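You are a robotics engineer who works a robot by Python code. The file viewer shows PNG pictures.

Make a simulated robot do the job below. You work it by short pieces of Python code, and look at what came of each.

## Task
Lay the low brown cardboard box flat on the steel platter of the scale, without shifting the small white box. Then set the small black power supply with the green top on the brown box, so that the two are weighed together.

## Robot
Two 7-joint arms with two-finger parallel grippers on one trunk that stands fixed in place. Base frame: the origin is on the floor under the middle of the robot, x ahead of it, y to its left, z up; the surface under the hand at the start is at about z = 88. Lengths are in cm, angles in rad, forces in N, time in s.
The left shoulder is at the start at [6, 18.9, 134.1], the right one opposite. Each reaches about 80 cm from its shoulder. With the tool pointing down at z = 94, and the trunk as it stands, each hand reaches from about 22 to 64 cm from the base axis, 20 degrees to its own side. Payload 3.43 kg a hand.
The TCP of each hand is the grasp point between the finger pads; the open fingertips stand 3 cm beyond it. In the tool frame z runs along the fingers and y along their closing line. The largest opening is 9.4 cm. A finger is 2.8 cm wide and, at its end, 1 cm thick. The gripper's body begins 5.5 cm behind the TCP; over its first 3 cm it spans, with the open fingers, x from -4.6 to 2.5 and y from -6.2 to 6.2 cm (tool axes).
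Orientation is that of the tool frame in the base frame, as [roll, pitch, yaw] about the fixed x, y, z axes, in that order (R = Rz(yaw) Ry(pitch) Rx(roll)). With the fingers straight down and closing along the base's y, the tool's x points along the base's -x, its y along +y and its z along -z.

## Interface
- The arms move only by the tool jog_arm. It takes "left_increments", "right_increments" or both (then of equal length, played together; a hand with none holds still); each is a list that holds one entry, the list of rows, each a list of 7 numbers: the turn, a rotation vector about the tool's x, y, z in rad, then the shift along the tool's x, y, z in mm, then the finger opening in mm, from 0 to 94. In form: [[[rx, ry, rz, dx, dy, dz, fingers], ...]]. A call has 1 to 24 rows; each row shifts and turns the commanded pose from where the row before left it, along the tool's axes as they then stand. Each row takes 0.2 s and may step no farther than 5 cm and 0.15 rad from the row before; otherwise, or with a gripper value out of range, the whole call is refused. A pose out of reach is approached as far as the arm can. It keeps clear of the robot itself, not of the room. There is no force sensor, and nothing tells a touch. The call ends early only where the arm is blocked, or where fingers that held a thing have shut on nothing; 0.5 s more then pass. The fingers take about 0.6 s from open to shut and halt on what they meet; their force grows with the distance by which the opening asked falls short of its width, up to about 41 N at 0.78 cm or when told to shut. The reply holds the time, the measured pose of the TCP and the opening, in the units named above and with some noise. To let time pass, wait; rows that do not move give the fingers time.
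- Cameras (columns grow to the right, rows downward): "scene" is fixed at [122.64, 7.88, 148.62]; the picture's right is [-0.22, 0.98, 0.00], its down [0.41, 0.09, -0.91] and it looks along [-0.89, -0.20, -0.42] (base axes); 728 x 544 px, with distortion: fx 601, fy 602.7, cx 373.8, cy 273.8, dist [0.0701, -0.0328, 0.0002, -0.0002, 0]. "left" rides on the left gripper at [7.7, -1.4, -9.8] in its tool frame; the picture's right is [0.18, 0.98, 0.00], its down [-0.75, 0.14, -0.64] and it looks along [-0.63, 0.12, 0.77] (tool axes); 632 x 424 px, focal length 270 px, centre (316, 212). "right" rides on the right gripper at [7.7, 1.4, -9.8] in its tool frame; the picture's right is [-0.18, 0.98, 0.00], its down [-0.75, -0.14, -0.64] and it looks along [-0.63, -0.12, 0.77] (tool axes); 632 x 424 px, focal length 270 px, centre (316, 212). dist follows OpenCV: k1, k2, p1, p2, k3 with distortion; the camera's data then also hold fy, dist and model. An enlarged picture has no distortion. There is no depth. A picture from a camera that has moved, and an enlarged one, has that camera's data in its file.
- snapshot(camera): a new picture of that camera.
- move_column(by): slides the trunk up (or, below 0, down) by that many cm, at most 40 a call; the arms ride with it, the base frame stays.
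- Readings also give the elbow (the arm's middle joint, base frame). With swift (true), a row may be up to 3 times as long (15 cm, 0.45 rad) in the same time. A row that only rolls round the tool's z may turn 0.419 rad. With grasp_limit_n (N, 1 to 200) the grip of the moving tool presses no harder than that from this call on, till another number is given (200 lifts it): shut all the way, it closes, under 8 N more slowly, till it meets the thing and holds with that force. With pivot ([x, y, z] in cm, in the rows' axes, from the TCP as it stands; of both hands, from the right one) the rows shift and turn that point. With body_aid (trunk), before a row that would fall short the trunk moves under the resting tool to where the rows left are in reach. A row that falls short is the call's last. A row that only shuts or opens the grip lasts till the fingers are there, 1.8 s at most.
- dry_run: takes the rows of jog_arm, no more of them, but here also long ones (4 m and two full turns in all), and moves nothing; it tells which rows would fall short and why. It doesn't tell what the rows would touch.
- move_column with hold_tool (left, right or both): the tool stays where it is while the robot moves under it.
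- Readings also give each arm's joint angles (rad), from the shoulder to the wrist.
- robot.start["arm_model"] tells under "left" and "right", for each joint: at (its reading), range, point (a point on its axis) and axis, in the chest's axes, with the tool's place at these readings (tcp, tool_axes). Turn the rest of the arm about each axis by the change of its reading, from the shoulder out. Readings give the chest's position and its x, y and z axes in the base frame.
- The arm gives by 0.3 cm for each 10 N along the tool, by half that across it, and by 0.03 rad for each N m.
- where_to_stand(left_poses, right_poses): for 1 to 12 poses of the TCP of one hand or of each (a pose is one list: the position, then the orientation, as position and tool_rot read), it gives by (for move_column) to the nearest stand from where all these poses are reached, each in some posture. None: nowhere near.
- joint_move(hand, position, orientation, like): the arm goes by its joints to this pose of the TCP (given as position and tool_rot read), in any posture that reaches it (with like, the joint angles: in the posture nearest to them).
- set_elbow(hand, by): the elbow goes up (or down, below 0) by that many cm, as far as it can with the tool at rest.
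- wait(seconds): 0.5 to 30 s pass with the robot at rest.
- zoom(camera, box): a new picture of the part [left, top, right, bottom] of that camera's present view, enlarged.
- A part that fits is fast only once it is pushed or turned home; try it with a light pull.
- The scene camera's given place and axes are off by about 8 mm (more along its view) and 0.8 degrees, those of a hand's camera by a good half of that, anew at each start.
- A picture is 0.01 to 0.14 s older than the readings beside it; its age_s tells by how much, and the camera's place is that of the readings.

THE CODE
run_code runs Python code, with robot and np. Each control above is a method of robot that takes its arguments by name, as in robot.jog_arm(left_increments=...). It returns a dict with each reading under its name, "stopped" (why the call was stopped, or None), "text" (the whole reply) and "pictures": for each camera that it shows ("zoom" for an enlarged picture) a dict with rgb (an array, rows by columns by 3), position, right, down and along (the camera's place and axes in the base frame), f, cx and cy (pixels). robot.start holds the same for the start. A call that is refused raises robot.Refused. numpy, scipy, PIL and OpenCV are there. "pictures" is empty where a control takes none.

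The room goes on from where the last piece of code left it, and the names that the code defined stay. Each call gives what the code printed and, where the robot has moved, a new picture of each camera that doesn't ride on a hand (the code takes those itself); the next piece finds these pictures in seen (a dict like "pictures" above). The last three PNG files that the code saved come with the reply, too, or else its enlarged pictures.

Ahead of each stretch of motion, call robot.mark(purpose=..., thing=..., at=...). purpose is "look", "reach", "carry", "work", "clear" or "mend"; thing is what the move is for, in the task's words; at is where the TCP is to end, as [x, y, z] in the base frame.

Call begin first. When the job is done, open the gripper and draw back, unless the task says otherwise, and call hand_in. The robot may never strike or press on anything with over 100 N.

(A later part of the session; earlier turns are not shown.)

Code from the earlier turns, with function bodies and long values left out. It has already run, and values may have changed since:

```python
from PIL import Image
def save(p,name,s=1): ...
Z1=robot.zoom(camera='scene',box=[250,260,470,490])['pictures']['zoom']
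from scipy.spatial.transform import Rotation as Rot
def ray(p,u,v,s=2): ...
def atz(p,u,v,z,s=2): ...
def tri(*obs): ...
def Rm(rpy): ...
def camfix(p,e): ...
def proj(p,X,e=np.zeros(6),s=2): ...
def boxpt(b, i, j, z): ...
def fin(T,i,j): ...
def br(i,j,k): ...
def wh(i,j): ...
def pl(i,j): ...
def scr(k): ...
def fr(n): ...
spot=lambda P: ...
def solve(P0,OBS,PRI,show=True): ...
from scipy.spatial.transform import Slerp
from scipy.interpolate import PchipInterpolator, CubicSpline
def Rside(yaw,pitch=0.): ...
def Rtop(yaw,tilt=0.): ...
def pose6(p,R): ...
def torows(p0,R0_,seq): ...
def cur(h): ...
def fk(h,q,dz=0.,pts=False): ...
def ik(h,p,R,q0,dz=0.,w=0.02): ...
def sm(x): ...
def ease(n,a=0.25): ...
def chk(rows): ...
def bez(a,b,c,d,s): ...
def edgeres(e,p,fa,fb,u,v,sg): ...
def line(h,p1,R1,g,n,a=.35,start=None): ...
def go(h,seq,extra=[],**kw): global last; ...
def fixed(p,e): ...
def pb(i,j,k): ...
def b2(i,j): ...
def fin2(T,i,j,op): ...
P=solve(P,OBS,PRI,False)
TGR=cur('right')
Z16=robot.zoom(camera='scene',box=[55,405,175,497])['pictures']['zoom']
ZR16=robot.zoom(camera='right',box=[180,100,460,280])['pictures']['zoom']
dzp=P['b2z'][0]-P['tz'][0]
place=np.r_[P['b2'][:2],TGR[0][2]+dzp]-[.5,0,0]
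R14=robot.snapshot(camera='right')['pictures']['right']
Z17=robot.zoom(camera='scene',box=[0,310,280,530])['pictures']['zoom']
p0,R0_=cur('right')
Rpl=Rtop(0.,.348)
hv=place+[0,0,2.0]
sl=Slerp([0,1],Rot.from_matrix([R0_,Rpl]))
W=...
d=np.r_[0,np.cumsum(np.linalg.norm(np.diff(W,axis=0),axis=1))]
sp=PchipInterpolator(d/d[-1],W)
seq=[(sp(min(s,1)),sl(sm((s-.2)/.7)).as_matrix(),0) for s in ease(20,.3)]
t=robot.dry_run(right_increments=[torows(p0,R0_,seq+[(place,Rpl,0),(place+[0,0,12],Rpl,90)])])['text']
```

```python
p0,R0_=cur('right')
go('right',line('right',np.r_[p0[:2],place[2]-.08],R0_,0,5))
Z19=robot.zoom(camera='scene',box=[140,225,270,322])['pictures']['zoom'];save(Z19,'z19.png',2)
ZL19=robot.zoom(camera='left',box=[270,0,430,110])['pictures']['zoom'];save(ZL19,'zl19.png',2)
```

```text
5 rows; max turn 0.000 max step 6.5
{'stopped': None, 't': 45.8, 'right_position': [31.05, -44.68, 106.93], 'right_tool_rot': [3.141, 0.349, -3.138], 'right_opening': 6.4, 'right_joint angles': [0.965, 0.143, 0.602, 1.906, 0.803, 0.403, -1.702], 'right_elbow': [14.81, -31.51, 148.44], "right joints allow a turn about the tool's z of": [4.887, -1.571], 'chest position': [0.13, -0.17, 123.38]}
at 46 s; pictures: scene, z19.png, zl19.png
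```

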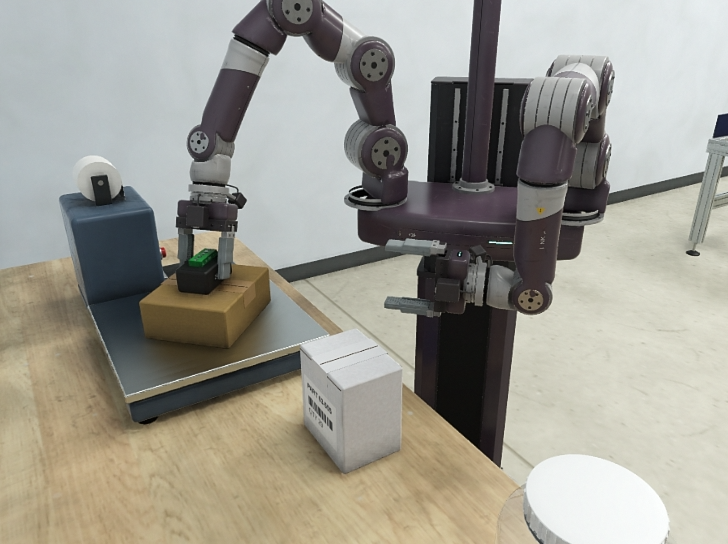

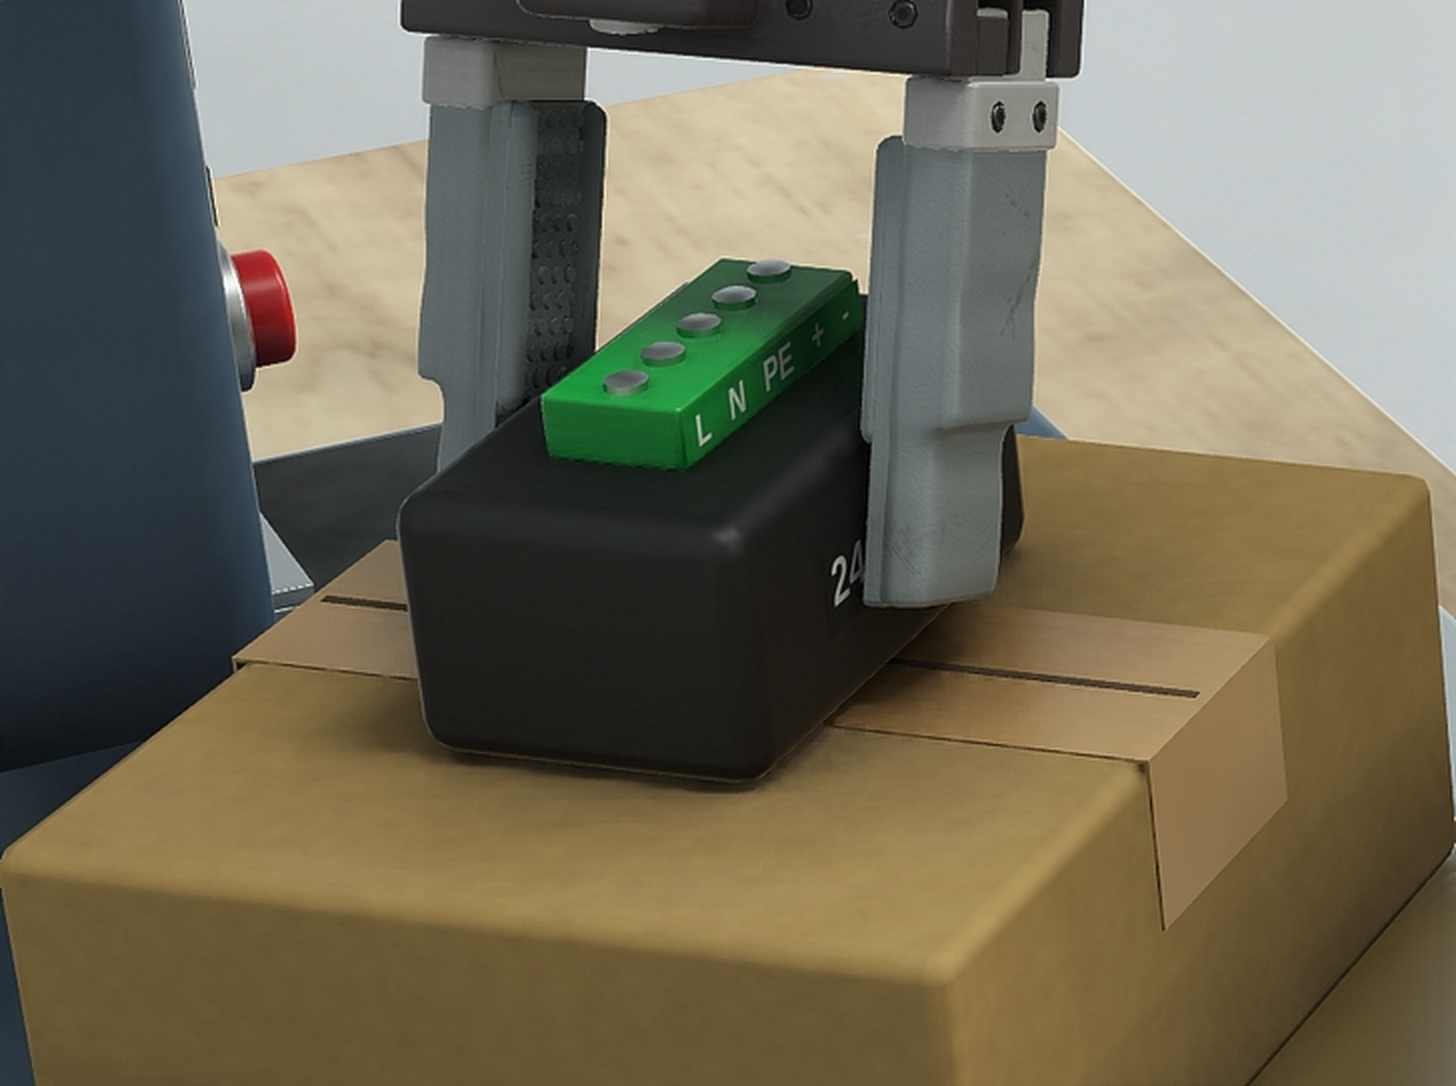

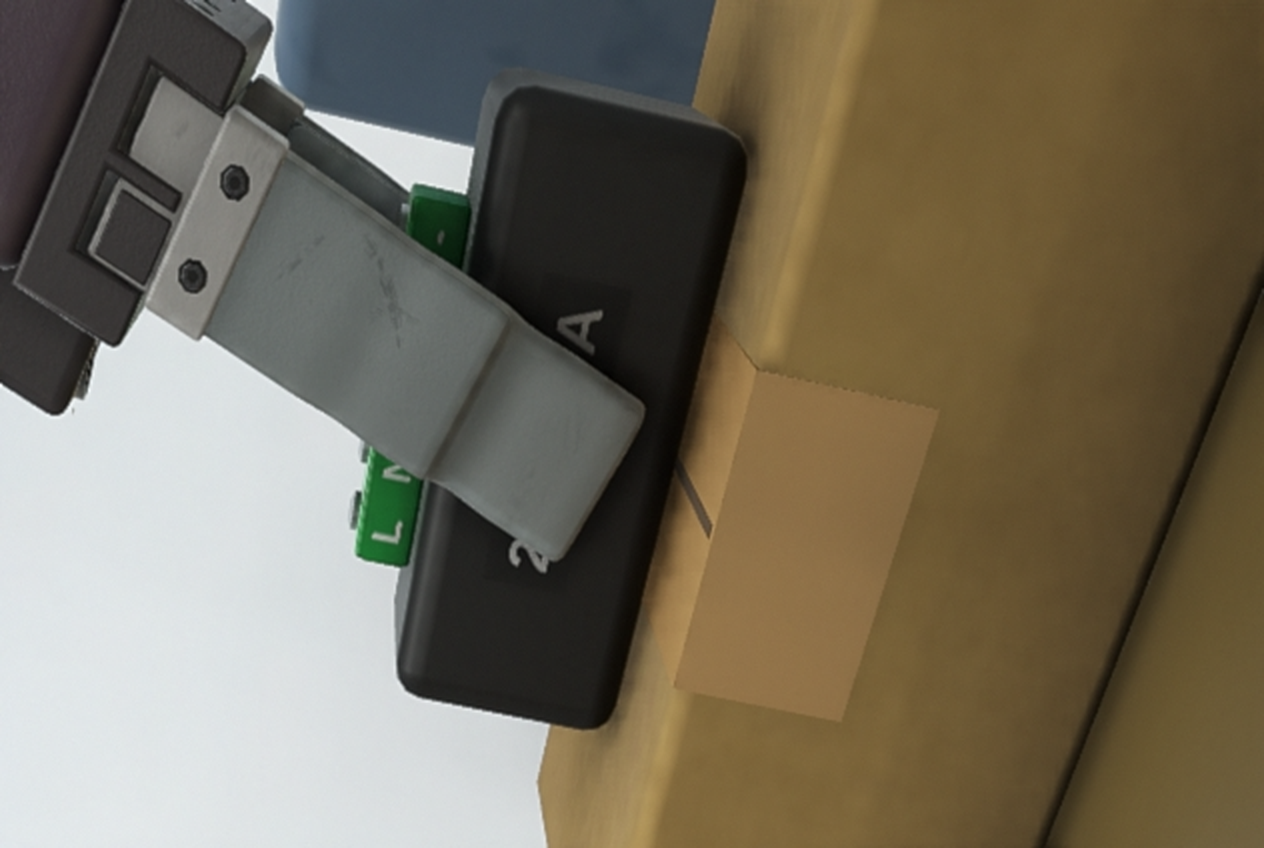

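```python
p0,R0_=cur('right');up=p0+[0,1.5,17]
seq=[(bez(p0,p0+[0,0,7],up-[0,1,5],up,s),R0_,94) for s in ease(9,.35)]
t=robot.dry_run(right_increments=[torows(p0,R0_,seq)])['text'];print(t)
robot.mark(purpose='clear',thing='small black power supply with the green top',at=[float(a) for a in up])
go('right',[],extra=[[0,0,0,0,0,0,94]])
if 'every row' in t: go('right',seq)
R20=robot.snapshot(camera='right')['pictures']['right'];save(R20,'r20.png',2)
Z20=robot.zoom(camera='scene',box=[80,220,400,460])['pictures']['zoom'];save(Z20,'z20.png',2)
Z21=robot.zoom(camera='scene',box=[250,260,470,490])['pictures']['zoom']
Image.fromarray(np.hstack([Z1['rgb'][300:,200:520],Z21['rgb'][300:,200:520]])).resize((1280,486),Image.LANCZOS).save('cmp.png')
```

```text
every row is in reach
1 rows; max turn 0.000 max step 0.0
{'stopped': None, 't': 46.6, 'right_position': [30.94, -44.74, 106.56], 'right_tool_rot': [3.139, 0.348, -3.139], 'right_opening': 9.38, 'right_joint angles': [0.965, 0.145, 0.613, 1.901, 0.813, 0.4, -1.712], 'right_elbow': [14.86, -31.71, 148.52], "right joints allow a turn about the tool's z of": [4.887, -1.571], 'chest position': [0.13, -0.2, 123.37]}
9 rows; max turn 0.002 max step 30.3
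{'stopped': None, 't': 48.6, 'right_position': [31.23, -43.04, 123.96], 'right_tool_rot': [-3.139, 0.348, -3.137], 'right_opening': 9.38, 'right_joint angles': [0.925, -0.094, 0.274, 1.906, 0.363, 0.873, -1.138], 'right_elbow': [8.86, -22.64, 153.65], "right joints allow a turn about the tool's z of": [4.014, -1.92], 'chest position': [0.07, -0.28, 122.77]}
at 49 s; pictures: scene, r20.png, z20.png, cmp.png
```

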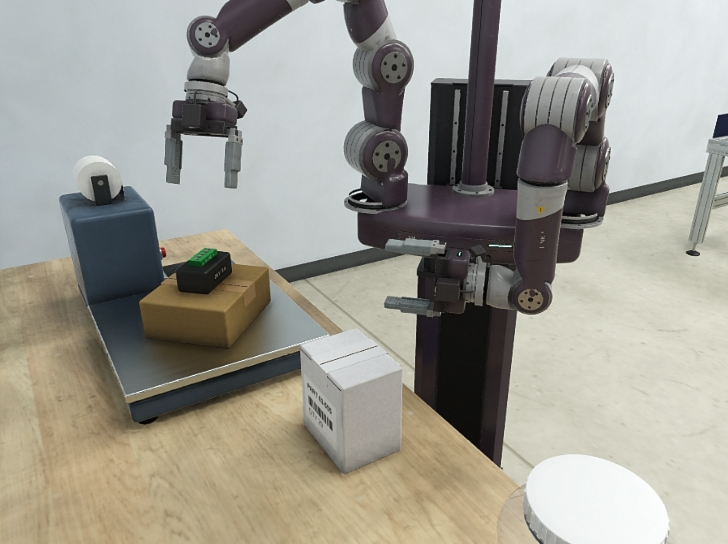

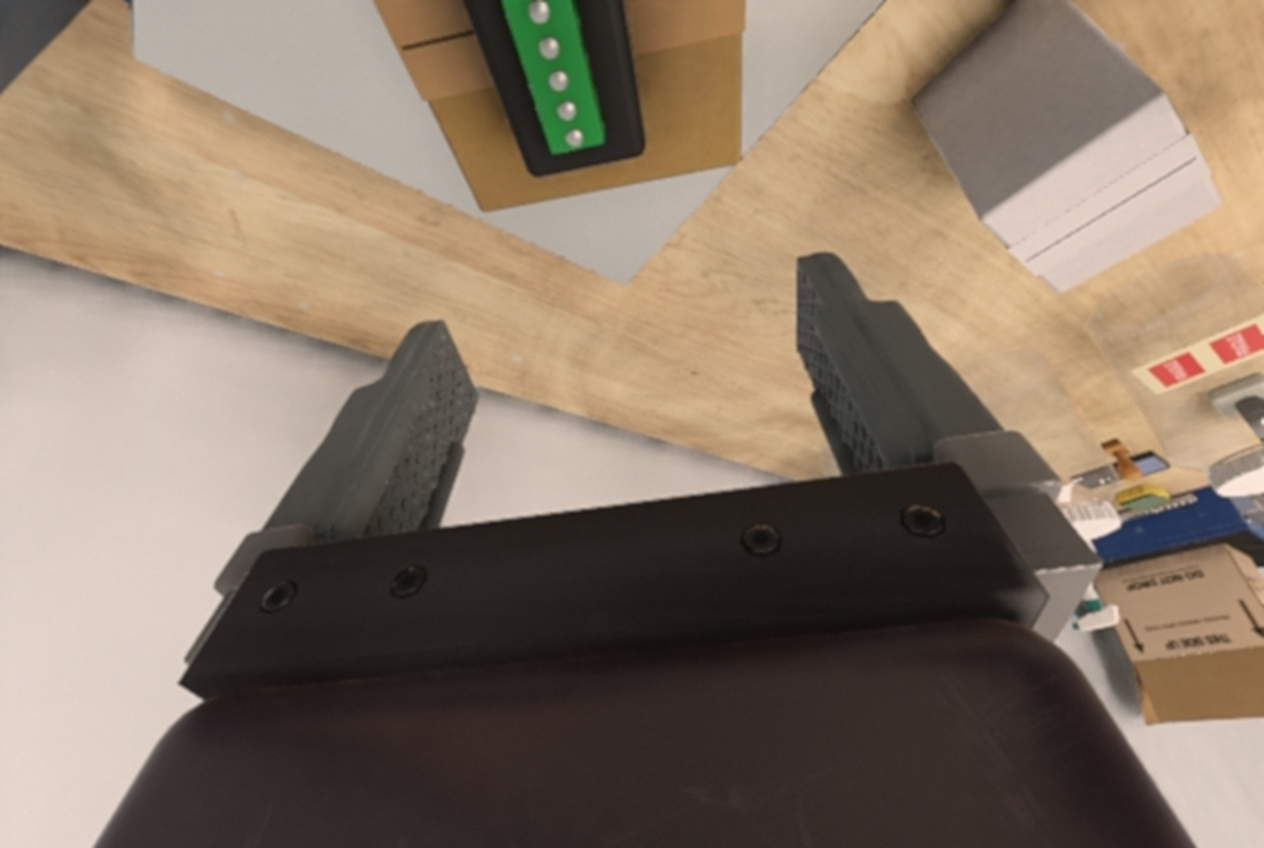

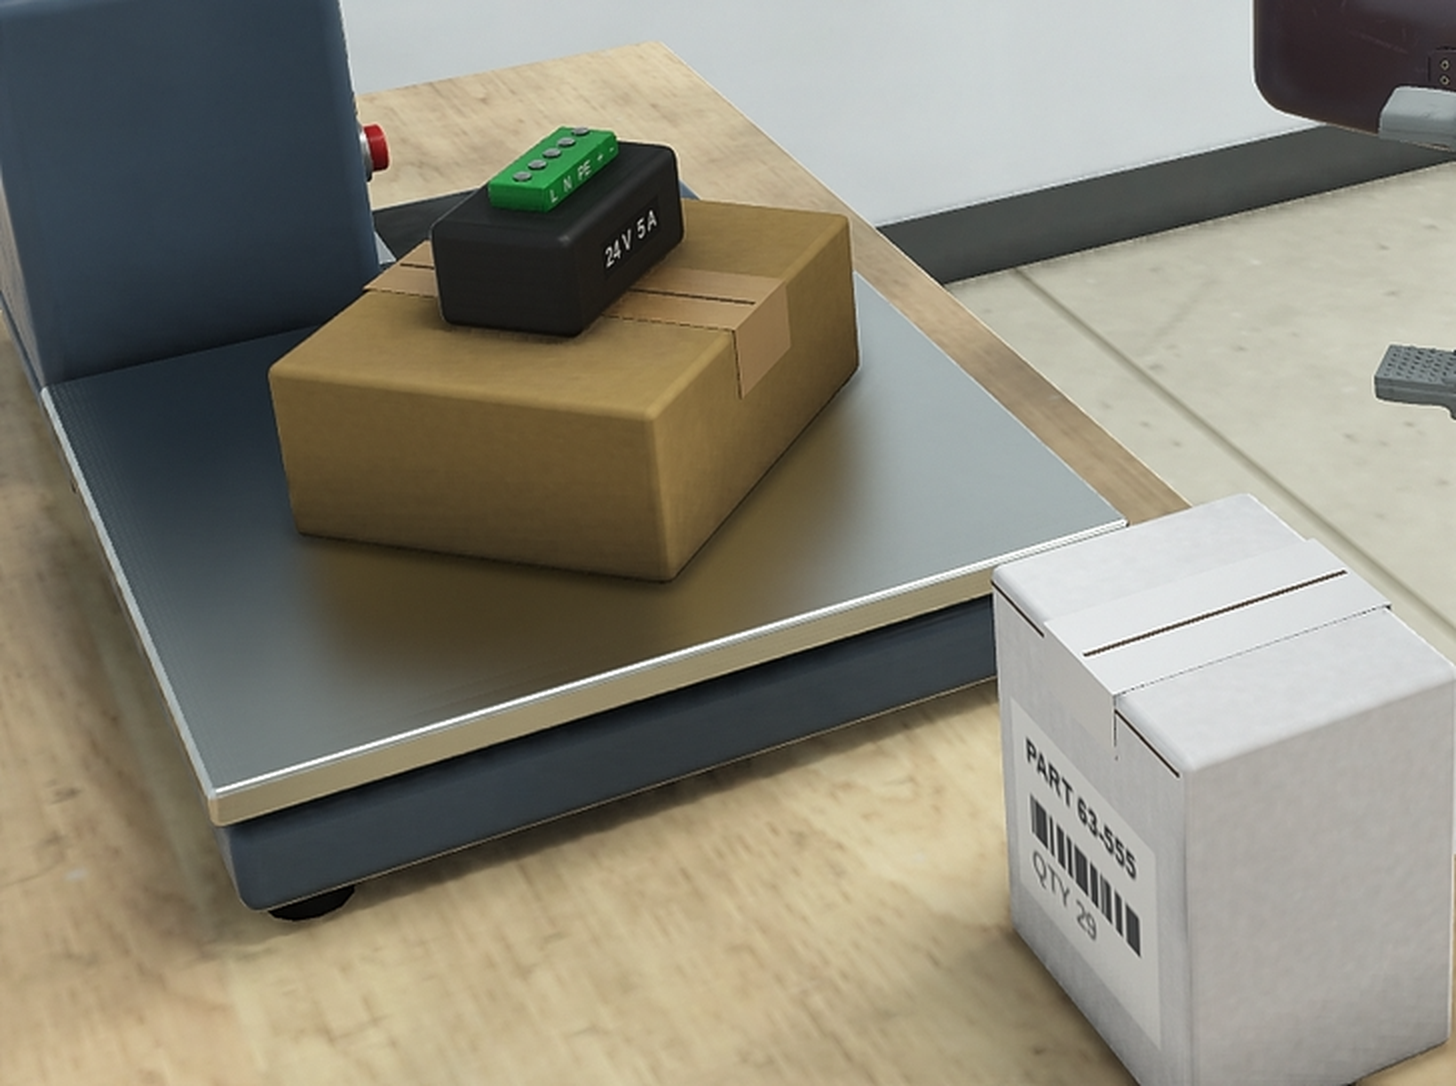

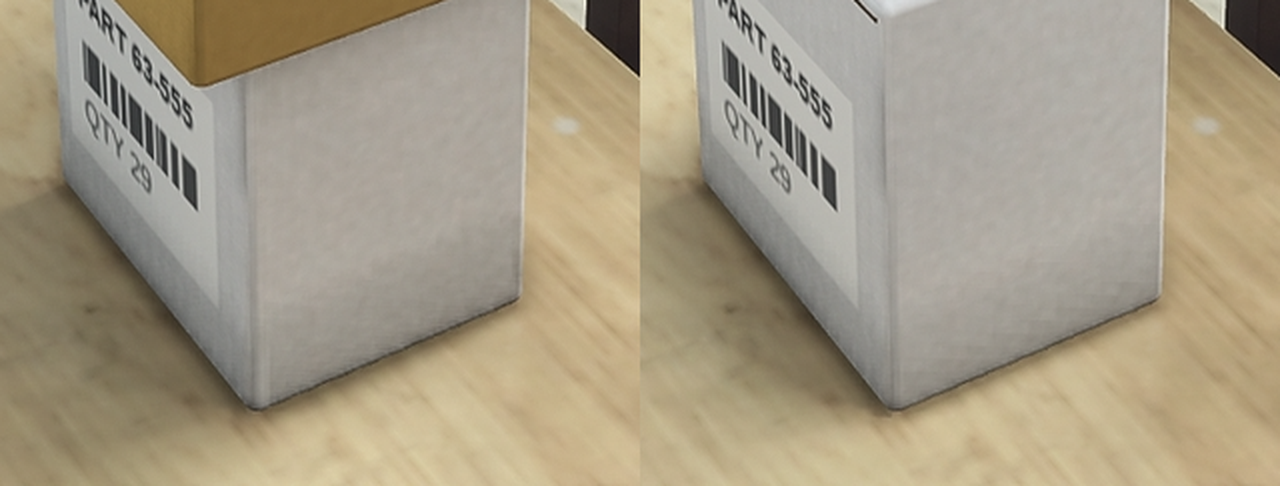

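Request:
hand_in()

```text
Handed in.
```

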